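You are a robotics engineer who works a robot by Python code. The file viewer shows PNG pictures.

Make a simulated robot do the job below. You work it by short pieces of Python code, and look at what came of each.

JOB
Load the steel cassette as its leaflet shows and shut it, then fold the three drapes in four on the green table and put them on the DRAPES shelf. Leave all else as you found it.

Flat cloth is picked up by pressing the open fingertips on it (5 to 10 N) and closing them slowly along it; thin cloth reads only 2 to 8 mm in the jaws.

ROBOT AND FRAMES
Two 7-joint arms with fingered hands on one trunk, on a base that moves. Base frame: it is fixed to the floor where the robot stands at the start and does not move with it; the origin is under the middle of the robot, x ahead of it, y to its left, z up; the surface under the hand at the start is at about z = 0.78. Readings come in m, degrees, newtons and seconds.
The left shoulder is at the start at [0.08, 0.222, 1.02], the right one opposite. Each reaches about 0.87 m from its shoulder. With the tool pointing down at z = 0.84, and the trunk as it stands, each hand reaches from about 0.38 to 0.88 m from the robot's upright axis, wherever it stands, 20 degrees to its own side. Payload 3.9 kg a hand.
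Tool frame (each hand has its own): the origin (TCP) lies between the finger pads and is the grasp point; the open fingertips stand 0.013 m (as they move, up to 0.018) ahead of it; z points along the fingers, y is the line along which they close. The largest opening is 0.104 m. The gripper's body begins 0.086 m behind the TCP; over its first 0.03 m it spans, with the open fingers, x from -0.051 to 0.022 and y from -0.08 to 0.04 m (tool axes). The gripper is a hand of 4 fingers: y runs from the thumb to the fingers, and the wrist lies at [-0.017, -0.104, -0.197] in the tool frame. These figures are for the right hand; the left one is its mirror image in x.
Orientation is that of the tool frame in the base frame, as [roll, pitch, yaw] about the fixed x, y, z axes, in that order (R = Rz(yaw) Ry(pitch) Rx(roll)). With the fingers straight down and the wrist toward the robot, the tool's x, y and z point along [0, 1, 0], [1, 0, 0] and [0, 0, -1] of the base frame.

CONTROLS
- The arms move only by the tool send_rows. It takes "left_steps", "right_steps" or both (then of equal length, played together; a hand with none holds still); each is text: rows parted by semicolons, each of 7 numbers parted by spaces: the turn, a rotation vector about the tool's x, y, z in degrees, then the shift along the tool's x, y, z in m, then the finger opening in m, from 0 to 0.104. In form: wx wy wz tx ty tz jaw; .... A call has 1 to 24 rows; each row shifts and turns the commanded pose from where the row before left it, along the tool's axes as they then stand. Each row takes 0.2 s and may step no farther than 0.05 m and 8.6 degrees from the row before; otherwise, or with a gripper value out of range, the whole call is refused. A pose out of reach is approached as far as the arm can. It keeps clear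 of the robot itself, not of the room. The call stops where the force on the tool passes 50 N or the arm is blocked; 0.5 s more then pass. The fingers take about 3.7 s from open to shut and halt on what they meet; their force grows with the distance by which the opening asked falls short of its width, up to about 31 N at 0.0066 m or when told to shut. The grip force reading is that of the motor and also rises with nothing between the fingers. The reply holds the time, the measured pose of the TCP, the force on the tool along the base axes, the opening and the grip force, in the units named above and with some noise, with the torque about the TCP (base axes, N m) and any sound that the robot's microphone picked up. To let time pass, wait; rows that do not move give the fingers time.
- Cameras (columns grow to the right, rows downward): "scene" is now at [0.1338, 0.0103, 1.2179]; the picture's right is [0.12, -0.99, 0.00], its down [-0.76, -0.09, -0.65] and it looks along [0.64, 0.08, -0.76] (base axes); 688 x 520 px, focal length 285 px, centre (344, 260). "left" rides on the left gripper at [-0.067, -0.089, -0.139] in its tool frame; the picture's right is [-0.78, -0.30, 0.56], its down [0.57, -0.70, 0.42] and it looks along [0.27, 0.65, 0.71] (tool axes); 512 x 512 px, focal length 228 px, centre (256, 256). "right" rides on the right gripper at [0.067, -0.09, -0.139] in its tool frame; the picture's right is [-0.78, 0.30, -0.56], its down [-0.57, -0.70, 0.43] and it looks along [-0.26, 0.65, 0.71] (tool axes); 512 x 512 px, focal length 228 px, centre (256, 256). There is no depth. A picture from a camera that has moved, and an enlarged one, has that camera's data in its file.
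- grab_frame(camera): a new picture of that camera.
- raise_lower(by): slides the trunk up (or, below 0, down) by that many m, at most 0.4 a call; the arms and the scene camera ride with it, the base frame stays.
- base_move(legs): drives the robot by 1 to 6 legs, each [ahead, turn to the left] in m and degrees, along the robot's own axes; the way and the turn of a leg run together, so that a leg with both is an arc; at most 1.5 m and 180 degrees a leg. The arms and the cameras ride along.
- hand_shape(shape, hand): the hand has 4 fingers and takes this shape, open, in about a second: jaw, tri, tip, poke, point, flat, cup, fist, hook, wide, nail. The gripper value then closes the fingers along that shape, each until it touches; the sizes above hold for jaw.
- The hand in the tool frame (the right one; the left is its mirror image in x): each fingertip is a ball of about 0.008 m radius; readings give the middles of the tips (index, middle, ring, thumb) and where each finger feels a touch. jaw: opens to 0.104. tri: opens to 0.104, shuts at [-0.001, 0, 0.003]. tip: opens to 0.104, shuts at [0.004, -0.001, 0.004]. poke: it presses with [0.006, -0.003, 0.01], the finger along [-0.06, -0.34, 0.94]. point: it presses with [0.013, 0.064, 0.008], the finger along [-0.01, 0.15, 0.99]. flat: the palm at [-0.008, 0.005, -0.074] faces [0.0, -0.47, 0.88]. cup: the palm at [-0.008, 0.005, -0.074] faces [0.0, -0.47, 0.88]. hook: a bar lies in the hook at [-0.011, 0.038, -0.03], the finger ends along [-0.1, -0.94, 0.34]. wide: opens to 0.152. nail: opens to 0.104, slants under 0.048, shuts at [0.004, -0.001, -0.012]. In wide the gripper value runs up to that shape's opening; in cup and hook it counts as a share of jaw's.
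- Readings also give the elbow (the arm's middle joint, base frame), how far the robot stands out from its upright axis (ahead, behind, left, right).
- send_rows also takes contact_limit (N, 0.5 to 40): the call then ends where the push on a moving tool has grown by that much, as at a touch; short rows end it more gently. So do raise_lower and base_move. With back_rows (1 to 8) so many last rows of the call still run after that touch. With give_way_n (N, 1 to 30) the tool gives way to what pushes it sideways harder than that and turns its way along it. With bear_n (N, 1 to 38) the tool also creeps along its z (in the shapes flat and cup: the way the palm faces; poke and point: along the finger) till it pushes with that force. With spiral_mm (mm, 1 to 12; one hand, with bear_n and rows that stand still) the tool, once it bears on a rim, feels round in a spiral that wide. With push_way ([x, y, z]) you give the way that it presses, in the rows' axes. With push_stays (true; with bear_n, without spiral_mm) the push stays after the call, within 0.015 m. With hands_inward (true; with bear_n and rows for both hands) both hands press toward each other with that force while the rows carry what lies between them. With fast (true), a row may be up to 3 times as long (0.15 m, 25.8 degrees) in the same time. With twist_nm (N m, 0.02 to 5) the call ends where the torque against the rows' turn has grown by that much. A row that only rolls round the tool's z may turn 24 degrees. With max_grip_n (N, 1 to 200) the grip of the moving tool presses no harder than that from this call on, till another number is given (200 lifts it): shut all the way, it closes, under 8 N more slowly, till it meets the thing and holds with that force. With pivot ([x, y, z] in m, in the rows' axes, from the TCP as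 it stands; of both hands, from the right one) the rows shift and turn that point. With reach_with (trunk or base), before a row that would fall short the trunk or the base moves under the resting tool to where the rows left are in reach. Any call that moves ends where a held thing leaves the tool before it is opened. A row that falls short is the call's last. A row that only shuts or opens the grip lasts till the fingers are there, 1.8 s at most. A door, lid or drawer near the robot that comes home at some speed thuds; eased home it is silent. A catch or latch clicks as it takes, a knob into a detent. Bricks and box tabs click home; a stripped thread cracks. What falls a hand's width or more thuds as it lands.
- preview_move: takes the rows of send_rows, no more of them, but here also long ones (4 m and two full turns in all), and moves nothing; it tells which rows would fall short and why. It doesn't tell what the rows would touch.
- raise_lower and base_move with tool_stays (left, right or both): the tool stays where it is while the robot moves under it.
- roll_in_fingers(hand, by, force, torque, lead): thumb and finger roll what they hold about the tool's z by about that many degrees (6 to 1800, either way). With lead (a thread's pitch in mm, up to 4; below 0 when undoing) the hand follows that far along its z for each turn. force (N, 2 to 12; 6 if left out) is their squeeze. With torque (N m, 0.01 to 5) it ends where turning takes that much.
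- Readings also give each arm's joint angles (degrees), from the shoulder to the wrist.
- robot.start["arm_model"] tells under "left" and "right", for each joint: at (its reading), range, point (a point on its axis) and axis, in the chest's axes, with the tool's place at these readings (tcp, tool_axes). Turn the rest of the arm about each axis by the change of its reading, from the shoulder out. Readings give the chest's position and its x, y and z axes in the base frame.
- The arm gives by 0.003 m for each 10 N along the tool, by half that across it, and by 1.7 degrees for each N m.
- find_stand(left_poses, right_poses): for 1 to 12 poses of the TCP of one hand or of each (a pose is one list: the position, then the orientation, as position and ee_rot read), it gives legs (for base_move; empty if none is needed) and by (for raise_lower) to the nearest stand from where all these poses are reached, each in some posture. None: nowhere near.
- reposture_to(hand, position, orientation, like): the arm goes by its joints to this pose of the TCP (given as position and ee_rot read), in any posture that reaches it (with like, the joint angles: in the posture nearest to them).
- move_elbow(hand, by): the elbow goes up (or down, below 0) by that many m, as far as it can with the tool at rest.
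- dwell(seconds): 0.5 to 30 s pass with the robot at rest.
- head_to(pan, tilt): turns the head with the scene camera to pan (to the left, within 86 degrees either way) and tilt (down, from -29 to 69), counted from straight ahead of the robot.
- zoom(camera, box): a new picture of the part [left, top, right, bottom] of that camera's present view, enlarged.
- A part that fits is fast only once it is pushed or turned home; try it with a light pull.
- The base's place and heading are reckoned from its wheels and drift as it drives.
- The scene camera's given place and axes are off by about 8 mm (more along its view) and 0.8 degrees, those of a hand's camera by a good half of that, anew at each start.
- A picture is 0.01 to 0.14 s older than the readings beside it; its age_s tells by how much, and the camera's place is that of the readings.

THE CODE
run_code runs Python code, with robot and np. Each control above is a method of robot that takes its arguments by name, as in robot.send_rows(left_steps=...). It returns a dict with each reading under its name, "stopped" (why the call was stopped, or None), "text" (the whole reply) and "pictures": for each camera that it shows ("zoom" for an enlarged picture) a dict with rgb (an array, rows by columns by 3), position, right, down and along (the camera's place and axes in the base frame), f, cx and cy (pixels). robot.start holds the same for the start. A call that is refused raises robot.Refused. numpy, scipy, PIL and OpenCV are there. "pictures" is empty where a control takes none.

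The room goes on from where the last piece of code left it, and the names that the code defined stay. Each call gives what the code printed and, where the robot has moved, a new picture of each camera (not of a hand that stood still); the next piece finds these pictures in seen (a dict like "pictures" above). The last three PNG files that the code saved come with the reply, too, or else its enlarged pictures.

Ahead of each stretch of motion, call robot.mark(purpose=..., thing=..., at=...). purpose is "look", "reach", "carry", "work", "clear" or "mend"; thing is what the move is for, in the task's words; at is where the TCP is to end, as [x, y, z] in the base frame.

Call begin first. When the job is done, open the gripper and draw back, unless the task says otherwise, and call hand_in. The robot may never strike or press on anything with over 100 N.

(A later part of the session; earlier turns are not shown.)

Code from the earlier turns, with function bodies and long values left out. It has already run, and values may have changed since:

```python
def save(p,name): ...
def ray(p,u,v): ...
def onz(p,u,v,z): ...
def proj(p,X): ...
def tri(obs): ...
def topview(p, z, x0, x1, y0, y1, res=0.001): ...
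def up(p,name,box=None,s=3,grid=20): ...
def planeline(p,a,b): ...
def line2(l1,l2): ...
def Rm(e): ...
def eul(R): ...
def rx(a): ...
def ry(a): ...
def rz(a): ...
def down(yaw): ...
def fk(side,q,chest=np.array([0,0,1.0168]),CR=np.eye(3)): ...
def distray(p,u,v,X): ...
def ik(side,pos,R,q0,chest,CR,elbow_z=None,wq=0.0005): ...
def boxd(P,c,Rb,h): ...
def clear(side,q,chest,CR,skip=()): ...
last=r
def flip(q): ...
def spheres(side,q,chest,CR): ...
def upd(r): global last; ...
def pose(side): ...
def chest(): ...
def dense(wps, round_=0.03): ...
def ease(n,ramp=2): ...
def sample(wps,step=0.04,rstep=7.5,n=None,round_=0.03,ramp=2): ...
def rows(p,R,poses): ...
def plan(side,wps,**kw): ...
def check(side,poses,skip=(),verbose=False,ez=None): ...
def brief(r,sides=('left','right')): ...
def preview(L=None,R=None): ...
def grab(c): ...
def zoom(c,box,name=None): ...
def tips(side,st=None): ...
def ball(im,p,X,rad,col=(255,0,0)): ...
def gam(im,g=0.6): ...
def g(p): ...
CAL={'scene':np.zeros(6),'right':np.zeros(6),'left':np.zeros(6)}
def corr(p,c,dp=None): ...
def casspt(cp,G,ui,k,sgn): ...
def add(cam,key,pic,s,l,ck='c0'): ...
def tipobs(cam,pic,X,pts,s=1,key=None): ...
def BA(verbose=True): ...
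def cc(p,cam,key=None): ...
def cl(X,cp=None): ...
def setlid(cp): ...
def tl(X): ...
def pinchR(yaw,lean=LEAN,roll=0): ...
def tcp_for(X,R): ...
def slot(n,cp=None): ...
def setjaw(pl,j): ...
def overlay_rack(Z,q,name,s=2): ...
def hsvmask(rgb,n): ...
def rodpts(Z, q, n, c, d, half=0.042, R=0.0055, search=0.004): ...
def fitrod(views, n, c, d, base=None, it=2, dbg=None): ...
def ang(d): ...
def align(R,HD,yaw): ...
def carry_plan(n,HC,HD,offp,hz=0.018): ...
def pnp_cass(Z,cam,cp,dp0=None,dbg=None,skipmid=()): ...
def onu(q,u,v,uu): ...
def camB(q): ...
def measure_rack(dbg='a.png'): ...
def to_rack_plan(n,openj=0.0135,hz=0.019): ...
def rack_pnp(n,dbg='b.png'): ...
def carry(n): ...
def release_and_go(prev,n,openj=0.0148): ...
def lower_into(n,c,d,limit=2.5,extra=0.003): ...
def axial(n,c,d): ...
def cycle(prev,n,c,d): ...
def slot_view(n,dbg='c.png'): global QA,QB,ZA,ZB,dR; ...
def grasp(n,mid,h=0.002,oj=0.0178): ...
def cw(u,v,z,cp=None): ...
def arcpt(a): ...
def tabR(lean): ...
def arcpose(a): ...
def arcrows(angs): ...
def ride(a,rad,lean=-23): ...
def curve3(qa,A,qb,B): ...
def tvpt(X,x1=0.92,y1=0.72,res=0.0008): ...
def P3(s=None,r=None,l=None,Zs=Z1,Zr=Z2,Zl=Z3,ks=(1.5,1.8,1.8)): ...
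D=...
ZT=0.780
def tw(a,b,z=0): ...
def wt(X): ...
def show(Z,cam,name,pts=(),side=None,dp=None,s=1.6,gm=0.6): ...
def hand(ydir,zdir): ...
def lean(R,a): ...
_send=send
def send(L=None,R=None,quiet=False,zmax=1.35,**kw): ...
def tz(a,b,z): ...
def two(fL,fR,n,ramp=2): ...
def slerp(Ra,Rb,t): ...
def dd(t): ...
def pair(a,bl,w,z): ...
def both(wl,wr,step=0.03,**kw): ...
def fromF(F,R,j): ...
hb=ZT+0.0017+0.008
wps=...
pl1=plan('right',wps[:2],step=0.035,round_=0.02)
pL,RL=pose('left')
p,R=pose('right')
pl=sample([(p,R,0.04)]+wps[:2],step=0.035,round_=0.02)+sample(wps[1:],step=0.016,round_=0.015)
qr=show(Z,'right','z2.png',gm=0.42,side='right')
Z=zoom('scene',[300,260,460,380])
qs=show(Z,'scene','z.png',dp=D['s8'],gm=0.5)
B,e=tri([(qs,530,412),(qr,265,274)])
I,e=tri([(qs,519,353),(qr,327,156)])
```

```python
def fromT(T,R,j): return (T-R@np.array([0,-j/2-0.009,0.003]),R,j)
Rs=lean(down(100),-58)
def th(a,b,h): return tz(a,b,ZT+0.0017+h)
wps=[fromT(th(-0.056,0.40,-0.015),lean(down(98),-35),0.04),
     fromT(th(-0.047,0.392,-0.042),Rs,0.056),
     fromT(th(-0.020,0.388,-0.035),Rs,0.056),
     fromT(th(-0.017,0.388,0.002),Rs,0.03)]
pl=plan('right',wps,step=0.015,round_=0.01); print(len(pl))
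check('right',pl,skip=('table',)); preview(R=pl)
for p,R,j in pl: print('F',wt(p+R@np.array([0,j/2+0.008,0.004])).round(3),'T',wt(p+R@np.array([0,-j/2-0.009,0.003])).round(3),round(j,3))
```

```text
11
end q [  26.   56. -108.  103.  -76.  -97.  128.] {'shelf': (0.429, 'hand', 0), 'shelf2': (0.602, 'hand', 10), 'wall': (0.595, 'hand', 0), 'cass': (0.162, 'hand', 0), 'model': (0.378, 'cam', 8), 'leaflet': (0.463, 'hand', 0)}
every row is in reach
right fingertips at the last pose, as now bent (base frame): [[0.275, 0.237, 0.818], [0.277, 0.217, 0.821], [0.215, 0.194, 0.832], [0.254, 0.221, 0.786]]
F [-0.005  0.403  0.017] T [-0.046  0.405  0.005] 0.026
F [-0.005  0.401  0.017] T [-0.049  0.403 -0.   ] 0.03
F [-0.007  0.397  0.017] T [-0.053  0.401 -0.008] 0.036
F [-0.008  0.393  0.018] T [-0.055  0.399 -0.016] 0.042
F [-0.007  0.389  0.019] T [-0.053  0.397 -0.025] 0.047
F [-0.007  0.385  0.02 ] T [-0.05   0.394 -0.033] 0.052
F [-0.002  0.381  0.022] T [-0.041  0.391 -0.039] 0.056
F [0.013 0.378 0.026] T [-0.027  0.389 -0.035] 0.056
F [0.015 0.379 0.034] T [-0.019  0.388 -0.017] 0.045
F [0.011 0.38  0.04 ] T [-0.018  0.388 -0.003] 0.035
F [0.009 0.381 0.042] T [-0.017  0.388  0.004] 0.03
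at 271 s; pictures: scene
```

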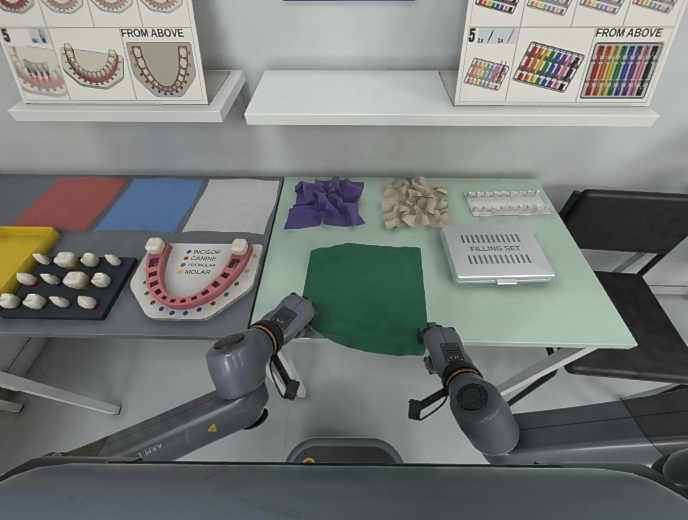

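```python
robot.mark(purpose='reach',thing='green drape',at=list(wps[-1][0]))
r=send(R=pl,zmin=0.74) if False else _send(R=pl)
Z=zoom('right',[150,220,330,400]); qr=show(Z,'right','z2.png',gm=0.42,side='right')
Z=zoom('scene',[370,300,460,380]); qs=show(Z,'scene','z.png',dp=D['s8'],gm=0.5)
```

```text
t=273.5 stop=None
 right p=[0.2626, 0.2249, 0.8047] rot=[122.3, 8.1, 95.4] F=[0.3, 1.7, -0.2] M=[0.0, -0.04, -0.28] open=0.0338 grip=3.4 q=[26.3, 55.3, -108.7, 102.6, -75.5, -97.5, 128.4] elbow=[0.0891, -0.0632, 1.05]
  | right joints allow a turn about the tool's z of: [100.0, -270.0]
at 274 s; pictures: scene, right, z2.png, z.png
```

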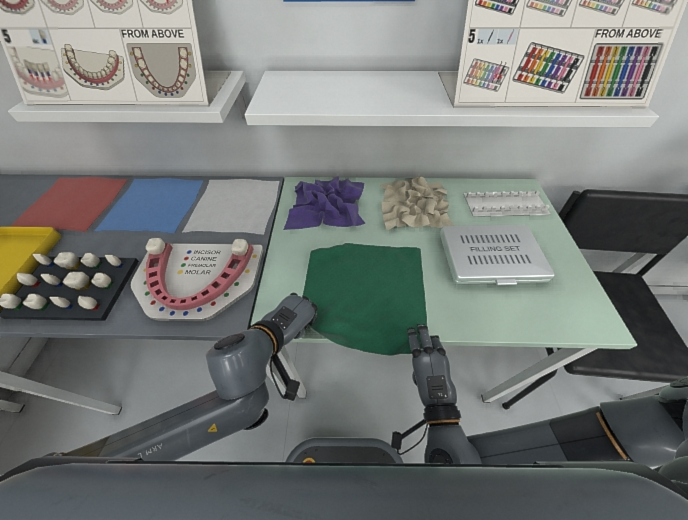

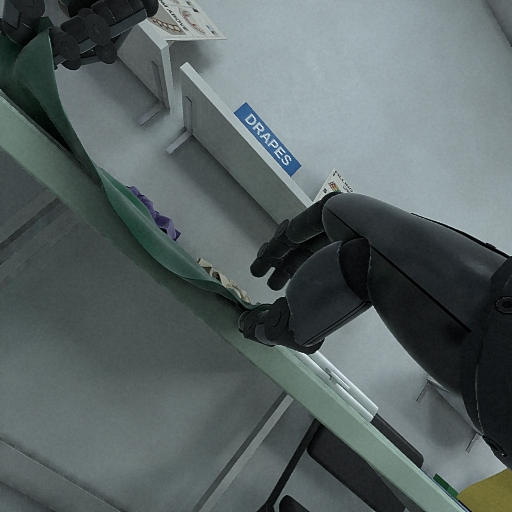

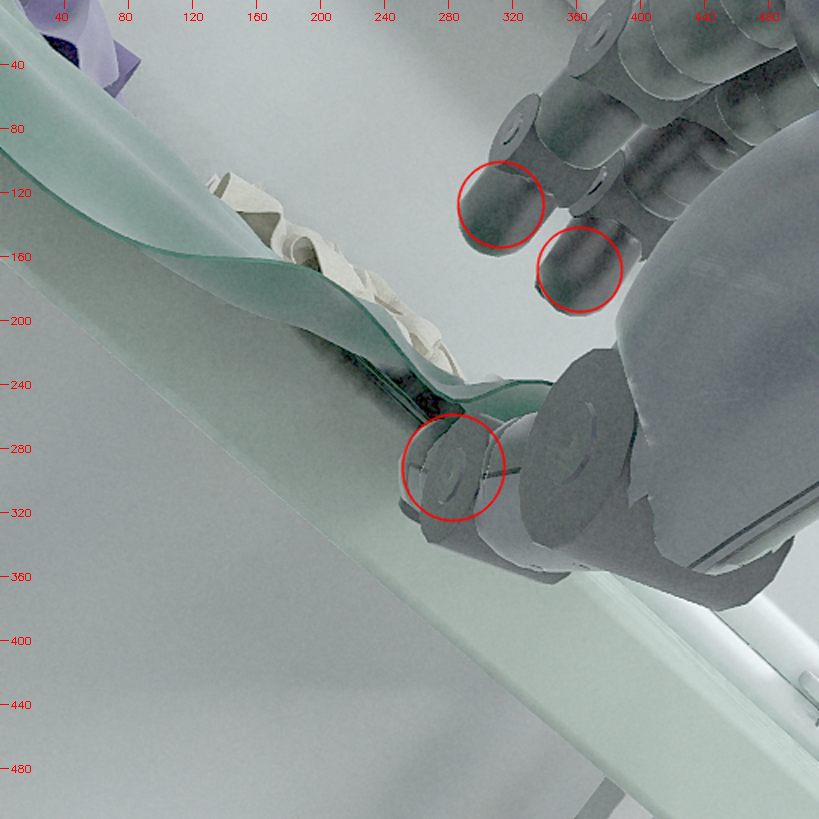

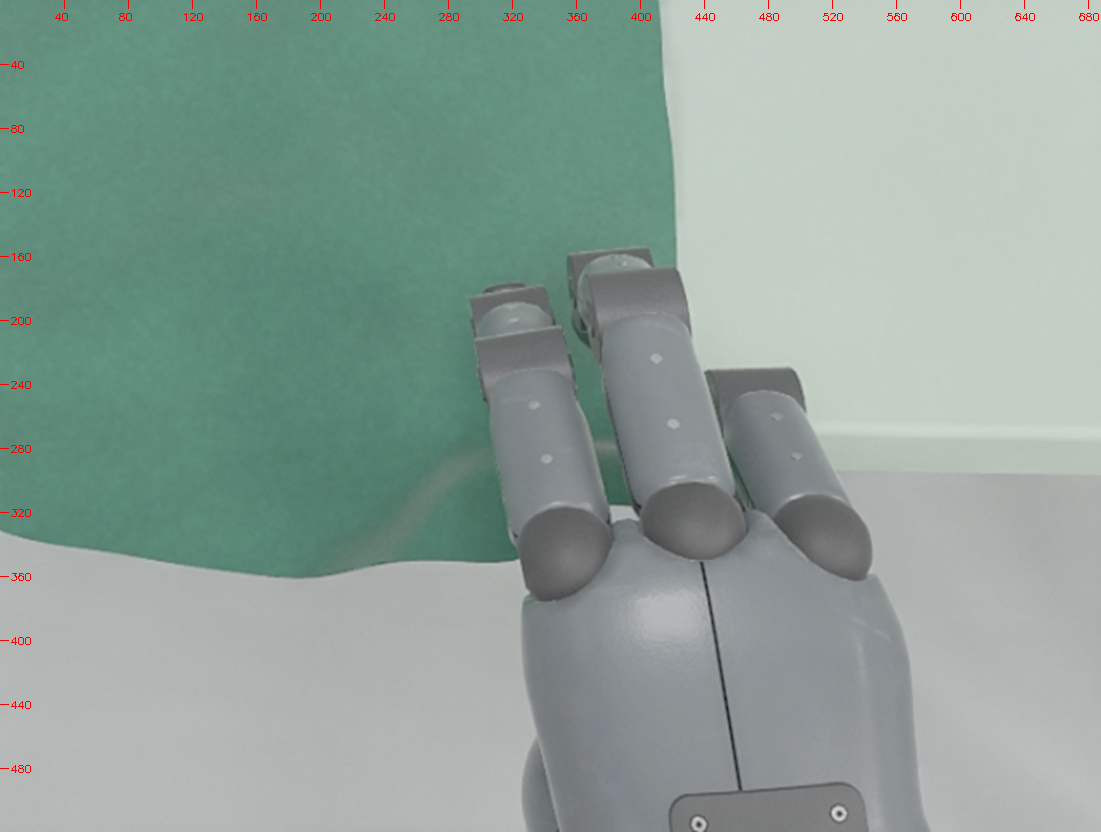

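```python
pl=[fromT(th(-0.015,0.388,0.006),Rs,0.022),fromT(th(-0.013,0.388,0.009),Rs,0.014),fromT(th(-0.012,0.388,0.011),Rs,0.006),fromT(th(-0.012,0.388,0.012),Rs,0.0),fromT(th(-0.012,0.388,0.012),Rs,0.0)]
r=send(R=pl,max_grip_n=12); print(last['right_fingertips'])
Z=zoom('right',[190,240,310,360]); qr=show(Z,'right','z2.png',gm=0.42,side='right')
Z=zoom('left',[400,0,512,140]); ql=show(Z,'left','z3.png',gm=0.42)
Z=zoom('scene',[250,200,470,370]); qs=show(Z,'scene','z.png',dp=D['s8'],gm=0.5)
```

```text
t=276.1 stop=None
 right p=[0.2594, 0.2228, 0.8026] rot=[122.3, 8.6, 95.3] F=[0.1, 1.7, -0.2] M=[-0.01, -0.04, -0.29] open=0.0 grip=1.9 q=[25.9, 55.3, -108.8, 102.3, -75.8, -97.7, 128.3] elbow=[0.087, -0.0639, 1.049]
  | right joints allow a turn about the tool's z of: [100.0, -270.0]
[[0.0075, 0.0066, 0.0051], [-0.0109, 0.0031, 0.0052], [-0.0302, -0.007, -0.0534], [0.0001, -0.0082, 0.0044]]
at 278 s; pictures: scene, right, z2.png, z3.png, z.png
```

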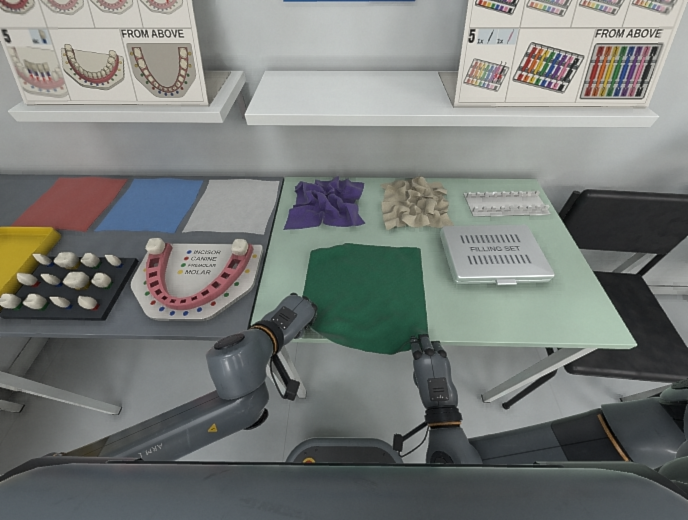

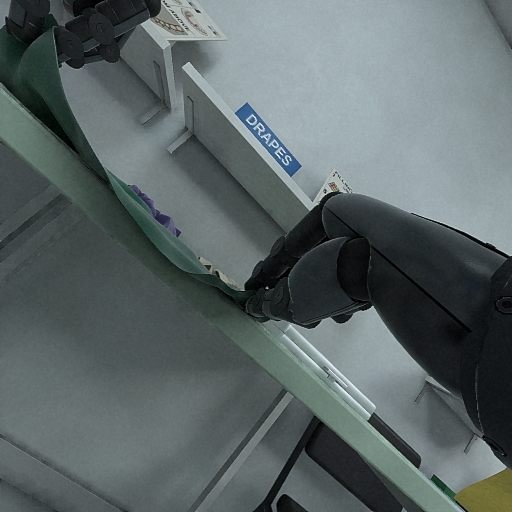

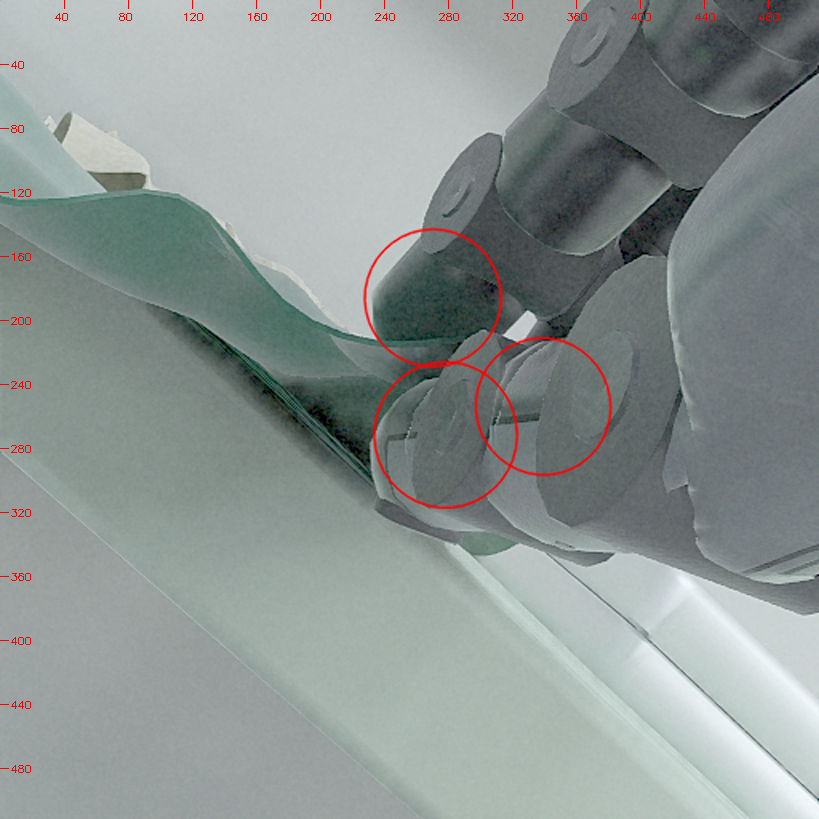

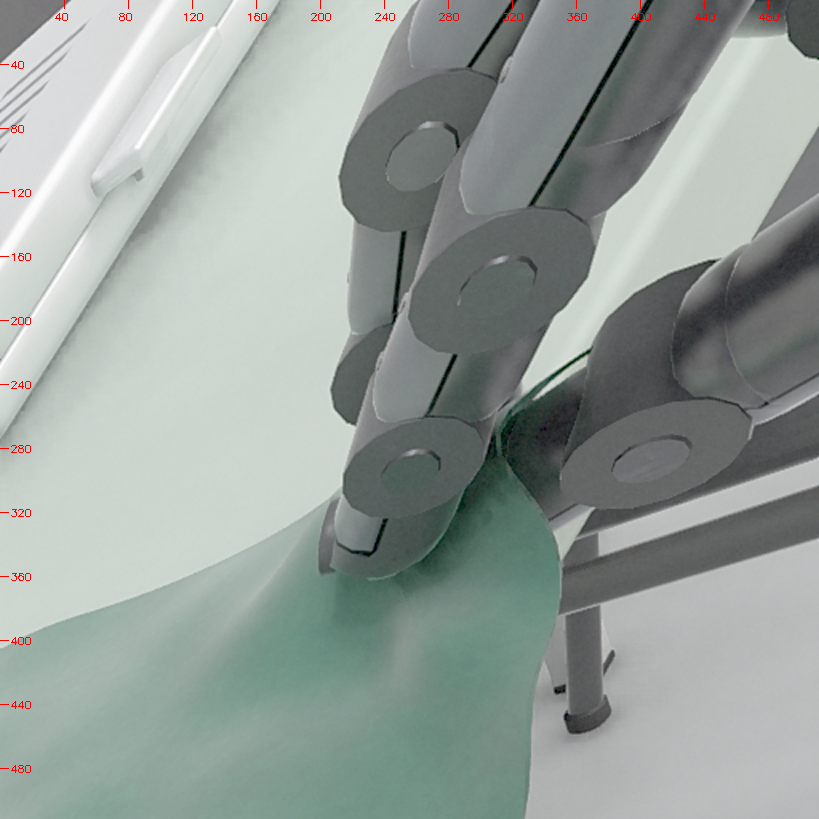

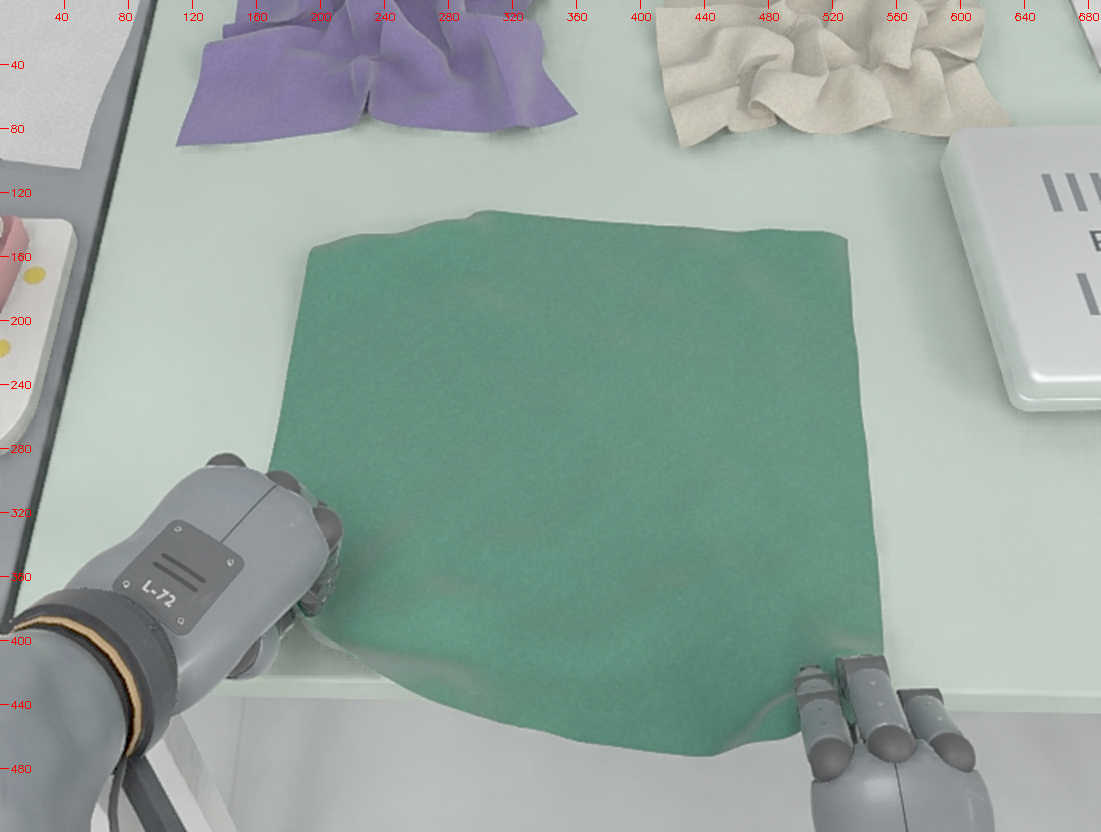

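```python
r=robot.grab_frame(camera='right'); print([k for k in r.keys()]); print(r['text'])
```

```text
['stopped', 'text', 'taken', 'pictures']
taken
at 278 s; pictures: none, as the robot has not moved
```

```python
r=upd(robot.dwell(seconds=0.5)); brief(r); print(last['right_fingertips'],last['left_fingertips'])
```

```text
t=278.1 stop=None
 left p=[0.2753, 0.4745, 0.8242] rot=[163.7, -8.2, 63.3] F=[-0.3, 0.0, 0.0] M=[0.02, -0.07, 0.0] open=0.0 grip=12.3 q=[-6.8, 52.3, -54.8, 130.3, -24.2, -44.6, 51.0] elbow=[-0.087, 0.803, 1.019]
 right p=[0.2595, 0.2227, 0.8027] rot=[122.3, 8.6, 95.3] F=[0.1, 1.7, -0.1] M=[-0.01, -0.02, -0.28] open=0.0 grip=12.4 q=[25.9, 55.3, -108.8, 102.3, -75.8, -97.7, 128.3] elbow=[0.0871, -0.0639, 1.0499]
  | left_mean force: [-0.25, -0.05, -0.09]
  | right_mean force: [0.19, 1.74, -0.17]
[[0.0072, 0.0054, 0.0053], [-0.0114, 0.001, 0.0047], [-0.0297, -0.004, -0.0649], [-0.0008, -0.0081, 0.0041]] [[-0.0072, 0.0033, 0.0053], [0.0106, 0.0057, 0.005], [0.0299, -0.0039, -0.0655], [0.0019, -0.0078, 0.0045]]
at 278 s; pictures: scene
```

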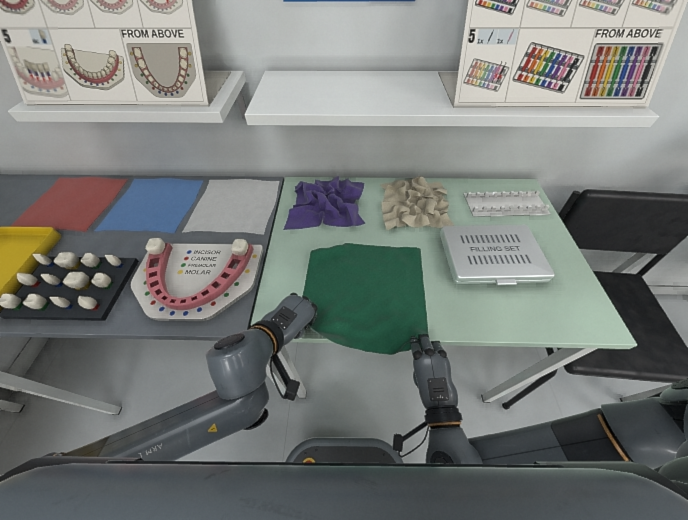

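```python
def arc(side,a1,b1,h1,R1,peak,n,jaw=0.0):
    p,R0=pose(side); a0,b0,h0=wt(p); out=[]
    for t in ease(n,2):
        s=(1-np.cos(np.pi*t))/2*0.65+0.35*t
        h=h0+(h1-h0)*s+(peak-(h0+h1)/2)*np.sin(np.pi*t)
        out.append((tw(a0+(a1-a0)*s,b0+(b1-b0)*min(1,s*1.15),h),slerp(R0,R1,t),jaw))
    return out
plL=arc('left',0.271,0.149,0.032,lean(down(85),8),0.125,17)
plR=arc('right',0.250,0.413,0.032,lean(down(92),8),0.125,17)
for a,b in zip(plL,plR): print(wt(a[0]).round(3),wt(b[0]).round(3),round(float(np.linalg.norm(a[0]-b[0])),3), round(float(np.hypot(wt(b[0])[0]-0.12,wt(b[0])[2])),3))
check('left',plL); check('right',plR); preview(L=plL,R=plR)
```

```text
[0.021 0.136 0.05 ] [-0.008  0.387  0.03 ] 0.253 0.131
[0.027 0.136 0.062] [-0.002  0.387  0.043] 0.253 0.129
[0.038 0.137 0.079] [0.01  0.389 0.063] 0.254 0.127
[0.052 0.138 0.094] [0.025 0.39  0.081] 0.254 0.125
[0.07  0.139 0.106] [0.042 0.392 0.097] 0.255 0.124
[0.09  0.14  0.116] [0.063 0.395 0.11 ] 0.256 0.124
[0.111 0.141 0.122] [0.085 0.398 0.119] 0.258 0.124
[0.134 0.143 0.125] [0.108 0.4   0.124] 0.259 0.125
[0.157 0.144 0.124] [0.132 0.403 0.125] 0.26 0.125
[0.179 0.145 0.119] [0.155 0.406 0.121] 0.262 0.127
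[0.201 0.147 0.111] [0.177 0.408 0.114] 0.263 0.128
[0.22  0.148 0.099] [0.198 0.411 0.103] 0.264 0.129
[0.238 0.149 0.085] [0.216 0.413 0.088] 0.265 0.13
[0.252 0.149 0.068] [0.231 0.413 0.071] 0.265 0.131
[0.263 0.149 0.05 ] [0.242 0.413 0.052] 0.265 0.133
[0.269 0.149 0.038] [0.248 0.413 0.039] 0.265 0.134
[0.271 0.149 0.032] [0.25  0.413 0.032] 0.265 0.134
end q [ 41.  25. -49.  79.  28. -66.  43.] {'table': (0.043, 'hand', 16), 'shelf': (0.142, 'wrist', 16), 'shelf2': (0.194, 'wrist', 16), 'wall': (0.275, 'hand', 16), 'cass': (0.317, 'cam', 16), 'model': (0.117, 'fore', 16), 'leaflet': (0.345, 'cam', 16)}
end q [ 67.  57. -96.  95.  46. -45.  78.] {'table': (0.043, 'hand', 16), 'shelf': (0.166, 'wrist', 16), 'shelf2': (0.418, 'cam', 16), 'wall': (0.297, 'hand', 16), 'cass': (0.052, 'hand', 16), 'model': (0.363, 'cam', 5), 'leaflet': (0.197, 'wrist', 16)}
every row is in reach
left fingertips at the last pose, as now bent (base frame): [[0.53, 0.467, 0.806], [0.534, 0.485, 0.806], [0.536, 0.504, 0.876], [0.519, 0.477, 0.809]]
right fingertips at the last pose, as now bent (base frame): [[0.524, 0.216, 0.807], [0.521, 0.198, 0.807], [0.526, 0.179, 0.877], [0.512, 0.208, 0.809]]
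at 278 s; pictures: scene
```

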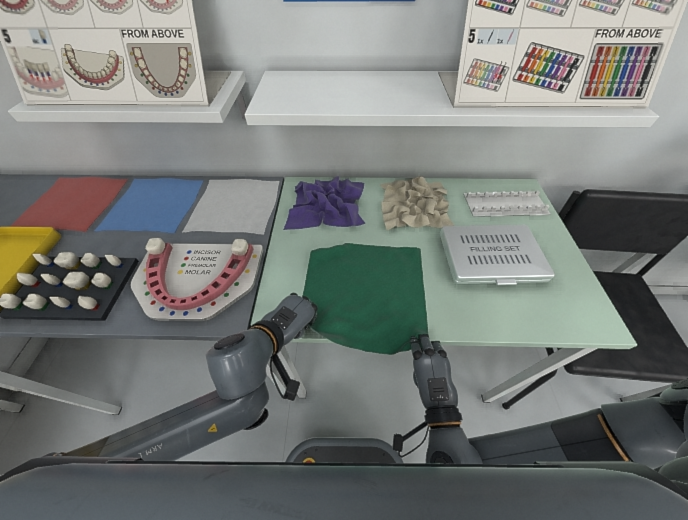

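```python
robot.mark(purpose='work',thing='green drape',at=list(plR[-1][0]))
r=send(L=plL,R=plR)
Z=zoom('left',[150,180,410,440]); ql=show(Z,'left','z3.png',gm=0.42)
Z=zoom('right',[100,180,360,440]); qr=show(Z,'right','z2.png',gm=0.42)
Z=zoom('scene',[250,180,470,350]); qs=show(Z,'scene','z.png',dp=D['s8'],gm=0.5)
```

```text
t=282.0 stop=None
 left p=[0.5282, 0.4742, 0.8117] rot=[-171.9, 0.5, 84.7] F=[-0.1, 0.3, -0.6] M=[-0.07, -0.05, -0.03] open=0.0 grip=12.1 q=[41.2, 25.7, -49.9, 79.1, 28.5, -66.2, 43.6] elbow=[0.155, 0.681, 1.0301]
 right p=[0.5201, 0.2092, 0.8119] rot=[-171.9, -0.2, 91.9] F=[0.2, -0.2, 0.3] M=[0.01, 0.04, 0.02] open=0.0 grip=11.8 q=[66.3, 57.4, -95.2, 94.8, 45.8, -45.3, 77.6] elbow=[0.2149, -0.023, 1.1811]
  | left joints allow a turn about the tool's z of: [80.0, -80.0]
  | right joints allow a turn about the tool's z of: [110.0, -30.0]
at 283 s; pictures: scene, right, left, z3.png, z2.png, z.png
```

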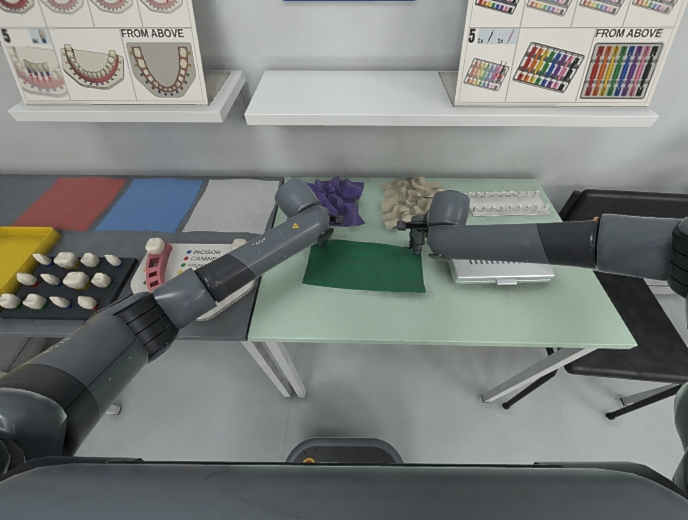

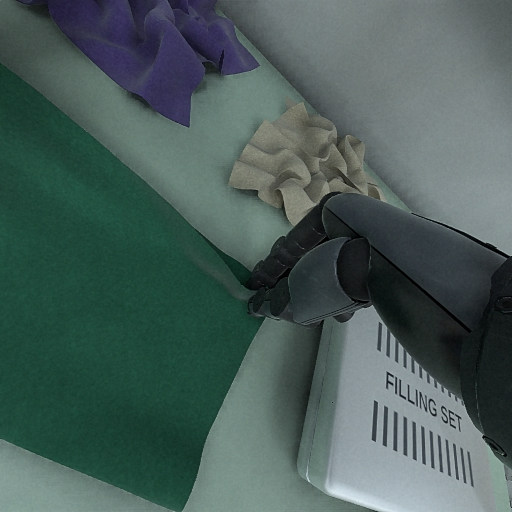

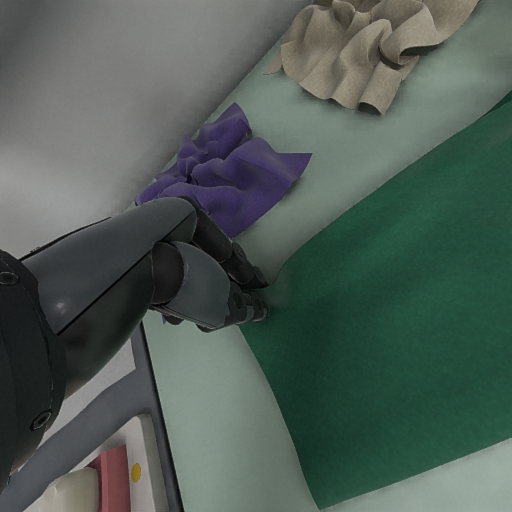

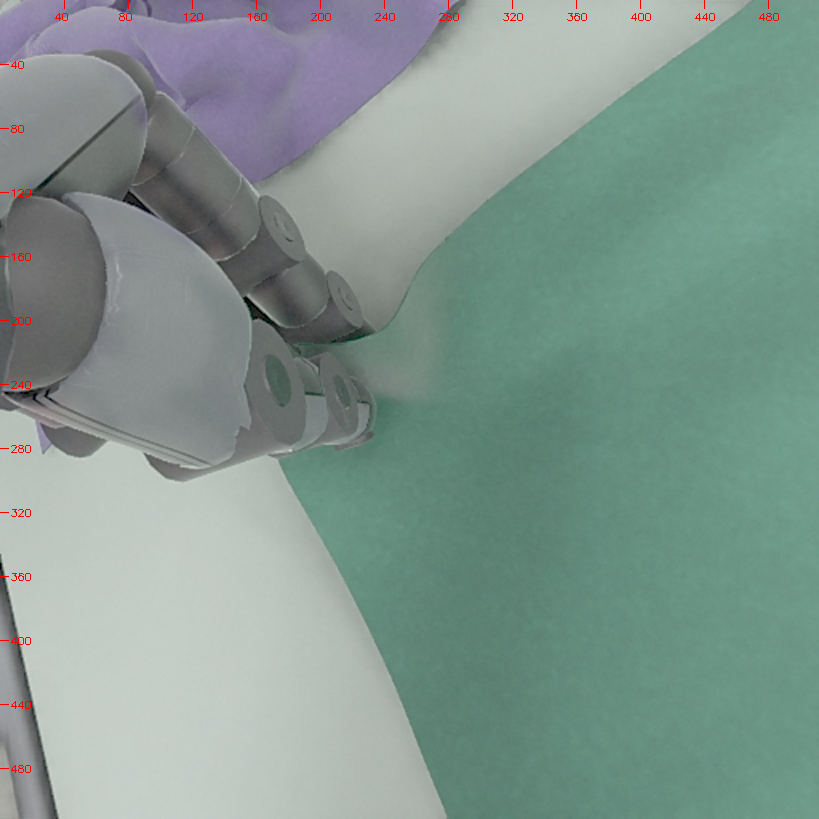

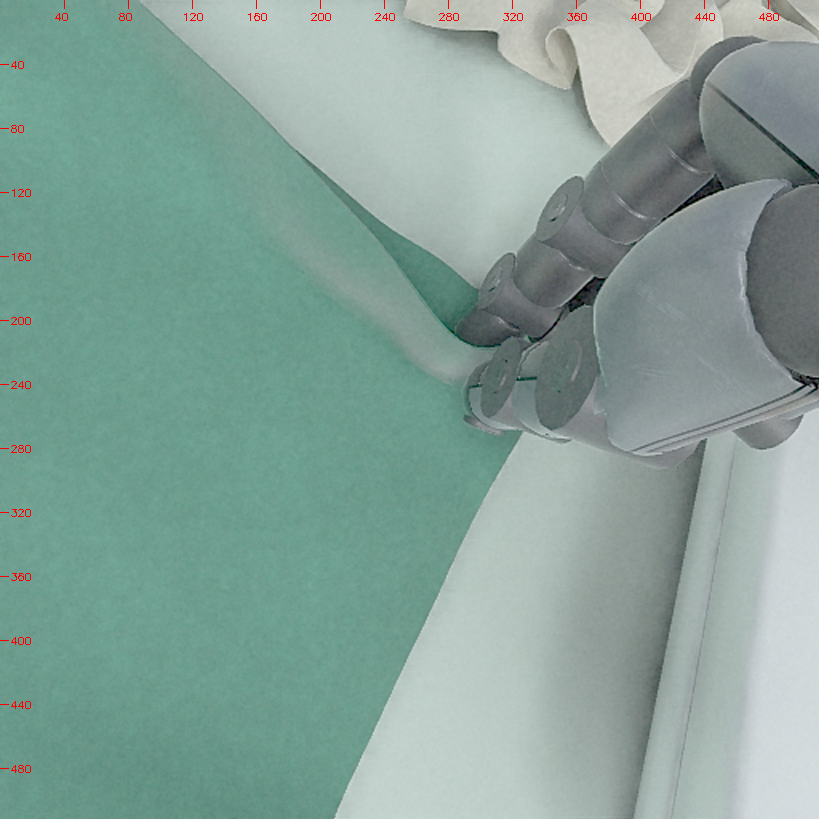

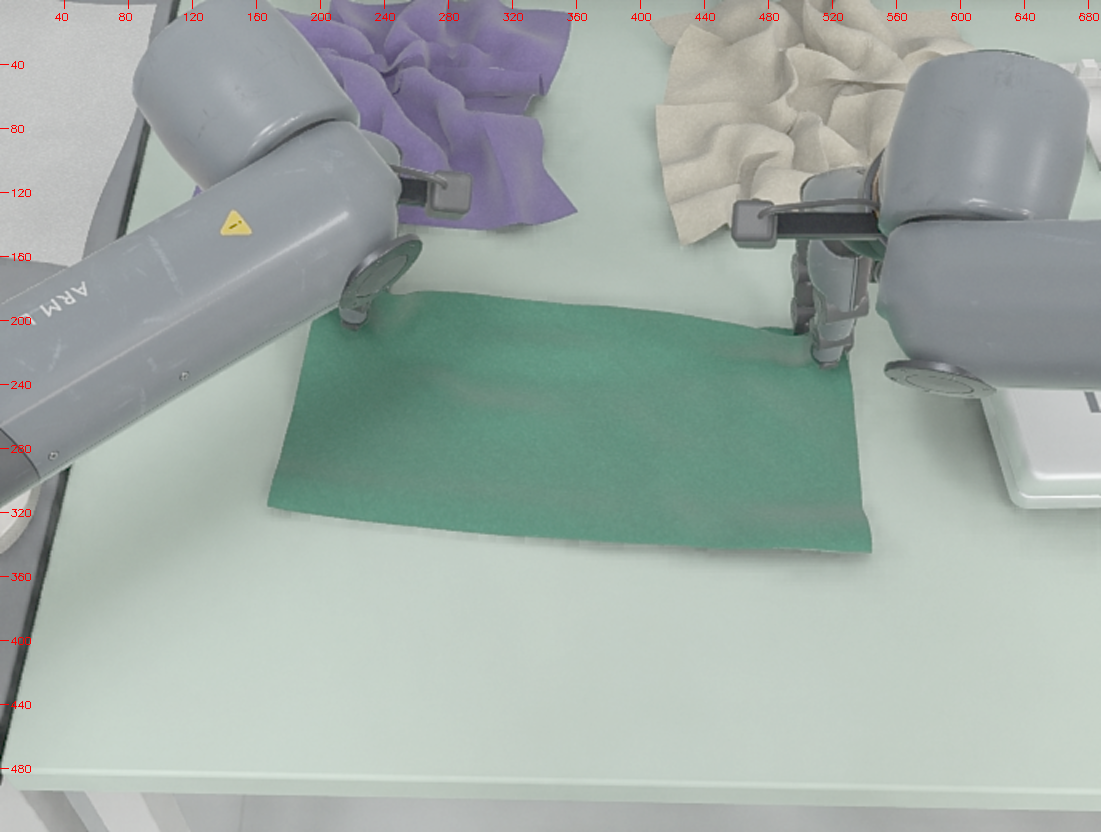

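```python
print([wt(onz(qs,*uv,ZT+h)).round(3).tolist() for uv,h in [((168,316),0.006),((544,344),0.006),((350,336),0.006),((270,182),0.025),((350,190),0.018),((430,197),0.02)]])
print([wt(onz(qr,*uv,ZT+h)).round(3).tolist() for uv,h in [((296,178),0.003),((240,140),0.003),((186,94),0.003),((186,94),0.02),((100,8),0.018),((210,510),0.012)]])
print([wt(onz(ql,*uv,ZT+h)).round(3).tolist() for uv,h in [((300,130),0.025),((440,20),0.02),((279,510),0.012)]])
```

```text
[[0.148, 0.112, 0.006], [0.125, 0.429, 0.006], [0.13, 0.267, 0.006], [0.285, 0.195, 0.025], [0.282, 0.27, 0.018], [0.272, 0.343, 0.02]]
[[0.277, 0.407, 0.003], [0.277, 0.375, 0.003], [0.28, 0.344, 0.003], [0.27, 0.344, 0.02], [0.281, 0.299, 0.018], [0.154, 0.426, 0.012]]
[[0.282, 0.204, 0.025], [0.281, 0.272, 0.02], [0.185, 0.113, 0.012]]
at 283 s; pictures: none, as the robot has not moved
```

```python
pL,RL=pose('left'); pR,RR=pose('right')
eL=tw(0.276,0.148,0.025); eR=tw(0.257,0.414,0.026)
robot.mark(purpose='work',thing='green drape',at=list(eR))
r=send(L=[((pL+eL)/2,RL,0),(eL,RL,0)],R=[((pR+eR)/2,RR,0),(eR,RR,0)],quiet=True)
robot.mark(purpose='clear',thing='green drape',at=list(eR+np.array([0.02,0,0.07])))
f=np.array([1.0,0,0]); u_=np.array([0,0,1.0])
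def rel(e,R): return [(e+0.003*f,R,0.012),(e+0.008*f+0.001*u_,R,0.022),(e+0.014*f+0.004*u_,R,0.03),(e+0.02*f+0.014*u_,R,0.034),(e+0.022*f+0.035*u_,R,0.036),(e+0.018*f+0.06*u_,R,0.04)]
r=send(L=rel(eL,RL),R=rel(eR,RR))
Z=zoom('left',[130,180,390,440]); ql=show(Z,'left','z3.png',gm=0.42)
Z=zoom('right',[100,180,360,440]); qr=show(Z,'right','z2.png',gm=0.42)
Z=zoom('scene',[270,200,450,330]); qs=show(Z,'scene','z.png',dp=D['s8'],gm=0.5)
```

```text
t=286.0 stop=None
 left p=[0.5497, 0.4772, 0.8656] rot=[-172.1, 0.6, 84.8] F=[-0.1, 0.3, -0.5] M=[-0.09, -0.02, -0.01] open=0.0376 grip=0.0 q=[46.1, 26.0, -46.5, 79.3, 32.4, -71.2, 41.0] elbow=[0.174, 0.679, 1.05]
 right p=[0.5442, 0.2084, 0.8664] rot=[-172.0, -0.1, 91.9] F=[0.3, -0.3, -0.3] M=[0.05, 0.04, 0.02] open=0.0374 grip=0.1 q=[72.3, 59.1, -93.7, 95.1, 54.7, -48.0, 71.4] elbow=[0.2201, -0.0218, 1.208]
  | left joints allow a turn about the tool's z of: [70.0, -80.0]
  | right joints allow a turn about the tool's z of: [100.0, -30.0]
at 286 s; pictures: scene, right, left, z3.png, z2.png, z.png
```

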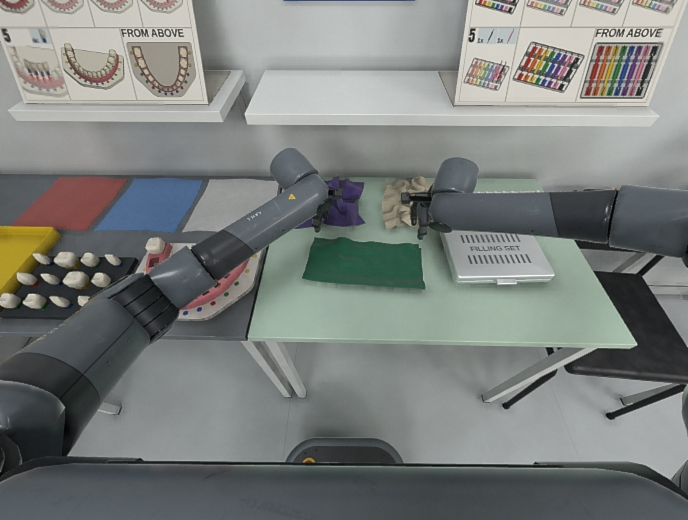

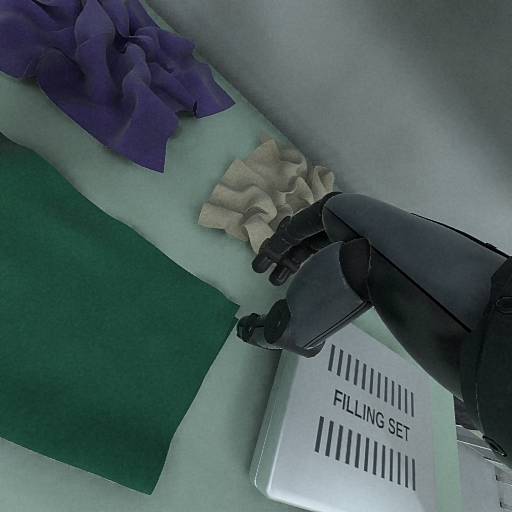

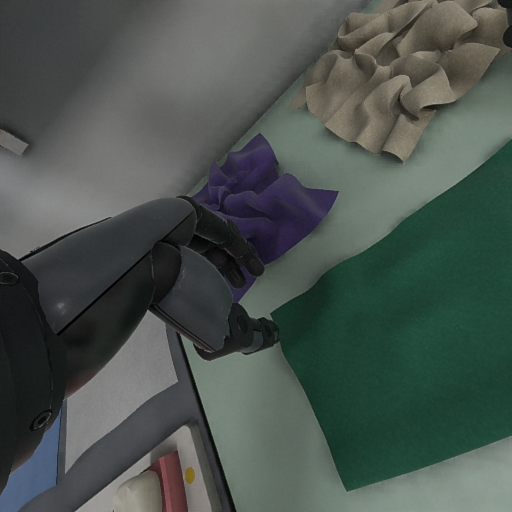

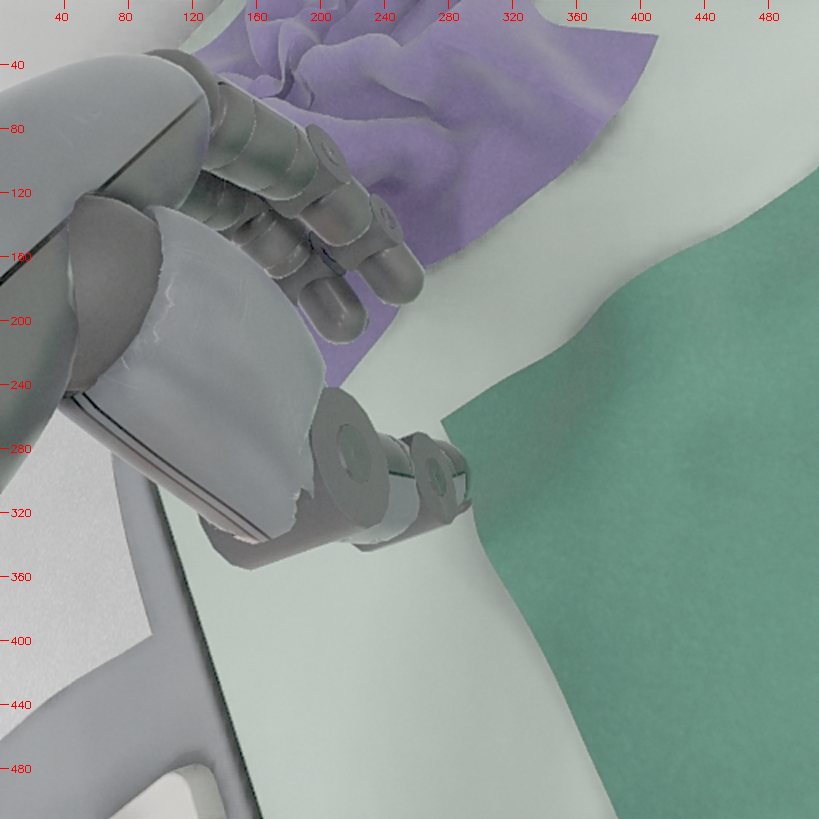

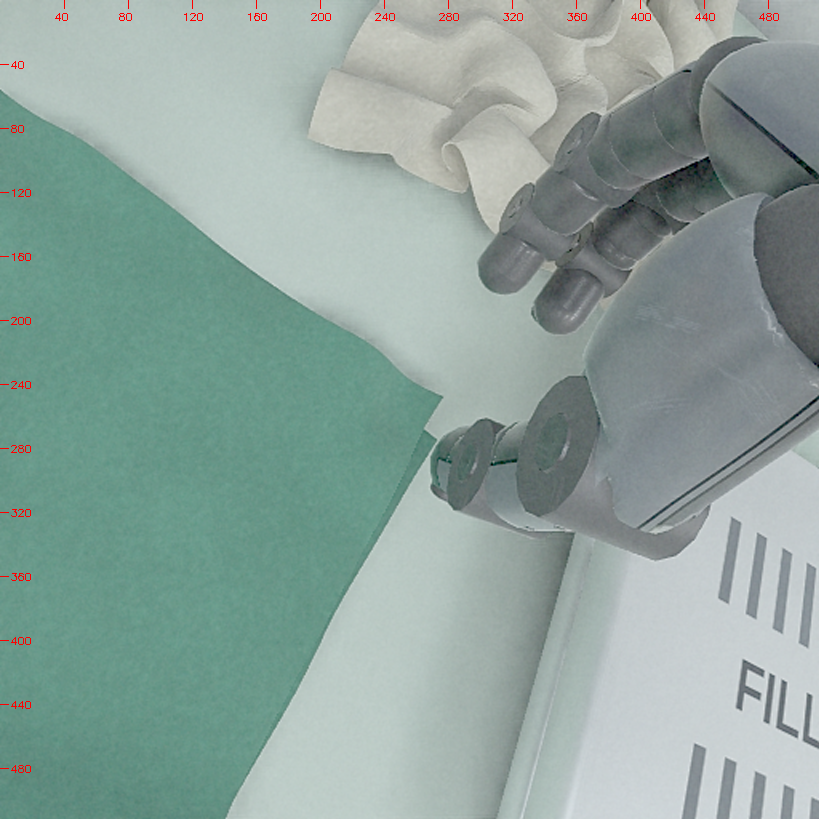

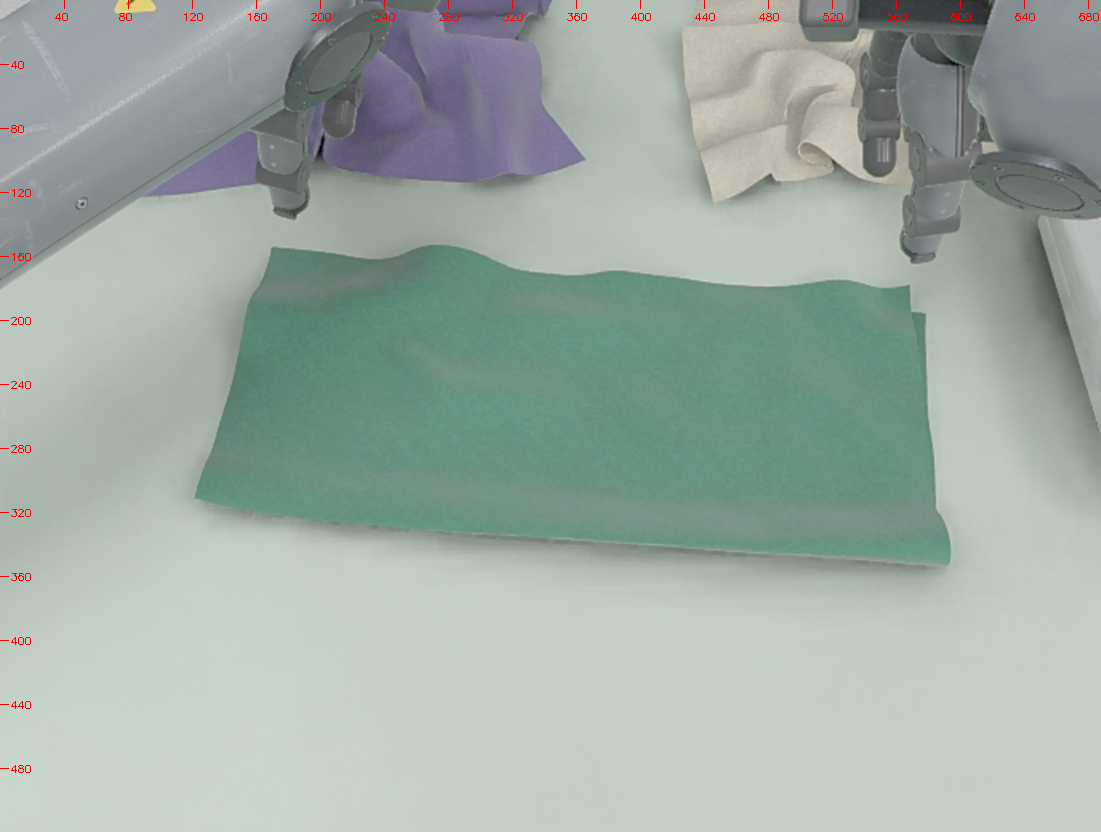

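```python
def W(q,pts,h): return [wt(onz(q,*uv,ZT+h)).round(3).tolist()[:2] for uv in pts]
print('scene',W(qs,[(169,154),(568,178),(578,195),(122,311),(594,353),(145,225),(350,337),(350,170)],0.008))
print('left',W(ql,[(275,262),(300,335),(350,420),(385,510)],0.01))
print('right',W(qr,[(277,248),(273,274),(142,510)],0.006))
qL=corr(seen['left'],CAL['left']); qR=corr(seen['right'],CAL['right'])
print(W(qL,[(347,491)],0.012),W(qR,[(151,494)],0.012))
```

```text
scene [[0.307, 0.13], [0.286, 0.434], [0.27, 0.439], [0.162, 0.109], [0.132, 0.429], [0.237, 0.118], [0.143, 0.266], [0.292, 0.269]]
left [[0.308, 0.127], [0.269, 0.118], [0.226, 0.118], [0.192, 0.11]]
right [[0.287, 0.433], [0.273, 0.438], [0.162, 0.428]]
[[0.161, 0.105]] [[0.131, 0.429]]
at 286 s; pictures: none, as the robot has not moved
```

```python
YS=-2.2
RLp=down(YS)@rx(-0.9)
j0=0.036
Tl=tw(0.213,0.1255,0)          # thumb landing point
GL=Tl+RLp[:,1]*(j0/2+0.009); GL[2]=ZT+0.012+0.008+0.012
RRp=down(180+YS)@rx(-0.9)
HR=tz(0.215,0.34,0.90)
plL=plan('left',[(GL+np.array([0.005,0,0.03]),RLp,j0),(GL,RLp,j0)],step=0.03,round_=0.02)
plR=plan('right',[(HR,down(170),0.045)],n=len(plL))
print(len(plL)); check('left',plL); check('right',plR); preview(L=plL,R=plR)
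```

```text
15
end q [ 44.  31. -44.  75.  85. -71. -63.] {'table': (0.046, 'hand', 14), 'shelf': (0.098, 'wrist', 12), 'shelf2': (0.117, 'wrist', 12), 'wall': (0.254, 'hand', 0), 'cass': (0.299, 'hand', 14), 'model': (0.11, 'cam', 14), 'leaflet': (0.322, 'cam', 0)}
end q [ 71.  61. -80.  95. 111. -43. -40.] {'table': (0.098, 'hand', 0), 'shelf': (0.122, 'wrist', 14), 'shelf2': (0.369, 'hand', 14), 'wall': (0.275, 'hand', 0), 'cass': (0.089, 'hand', 0), 'model': (0.326, 'hand', 14), 'leaflet': (0.144, 'wrist', 14)}
every row is in reach
left fingertips at the last pose, as now bent (base frame): [[0.458, 0.44, 0.808], [0.478, 0.438, 0.808], [0.498, 0.473, 0.866], [0.469, 0.494, 0.808]]
right fingertips at the last pose, as now bent (base frame): [[0.477, 0.309, 0.896], [0.497, 0.307, 0.896], [0.51, 0.269, 0.954], [0.477, 0.253, 0.897]]
at 286 s; pictures: scene
```

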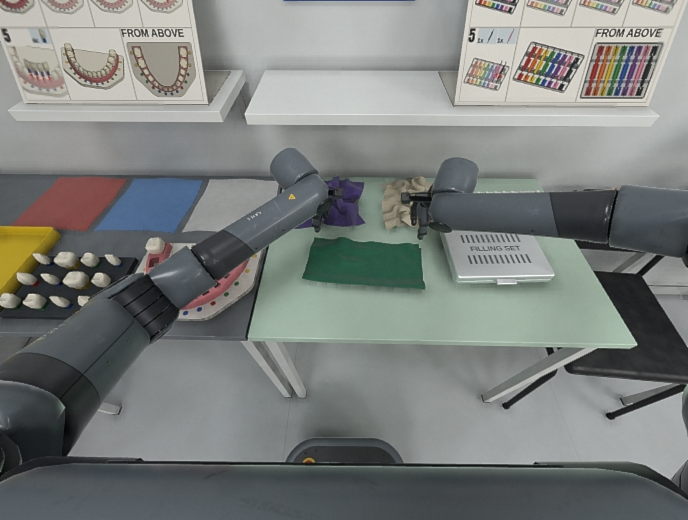

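```python
robot.mark(purpose='mend',thing='green drape',at=list(GL-np.array([0,0,0.012])))
r=send(L=plL,R=plR)
M0=np.array(last['left_moment']); F0=np.array(last['left_force'])
Z=zoom('left',[170,220,350,400]); T=tips('left')
ql=show(Z,'left','z3.png',gm=0.45,side='left',pts=[np.array([t[0],t[1],ZT+0.009]) for t in T[[0,1,3]]])
```

```text
t=289.5 stop=None
 left p=[0.4674, 0.4669, 0.8115] rot=[179.2, 0.5, -2.0] F=[-0.3, 0.3, -0.3] M=[-0.07, -0.03, 0.03] open=0.0365 grip=0.0 q=[45.4, 31.8, -45.2, 74.4, 86.7, -70.6, -62.8] elbow=[0.1671, 0.7071, 1.06]
 right p=[0.4825, 0.2807, 0.9003] rot=[179.7, -0.2, 169.9] F=[0.3, 0.1, 0.0] M=[-0.01, 0.04, 0.02] open=0.0441 grip=0.2 q=[71.9, 60.7, -81.6, 94.8, 112.8, -42.6, -41.4] elbow=[0.217, -0.0259, 1.218]
  | left joints allow a turn about the tool's z of: [50.0, -180.0]
  | right joints allow a turn about the tool's z of: [10.0, -140.0]
at 290 s; pictures: scene, right, left, z3.png
```

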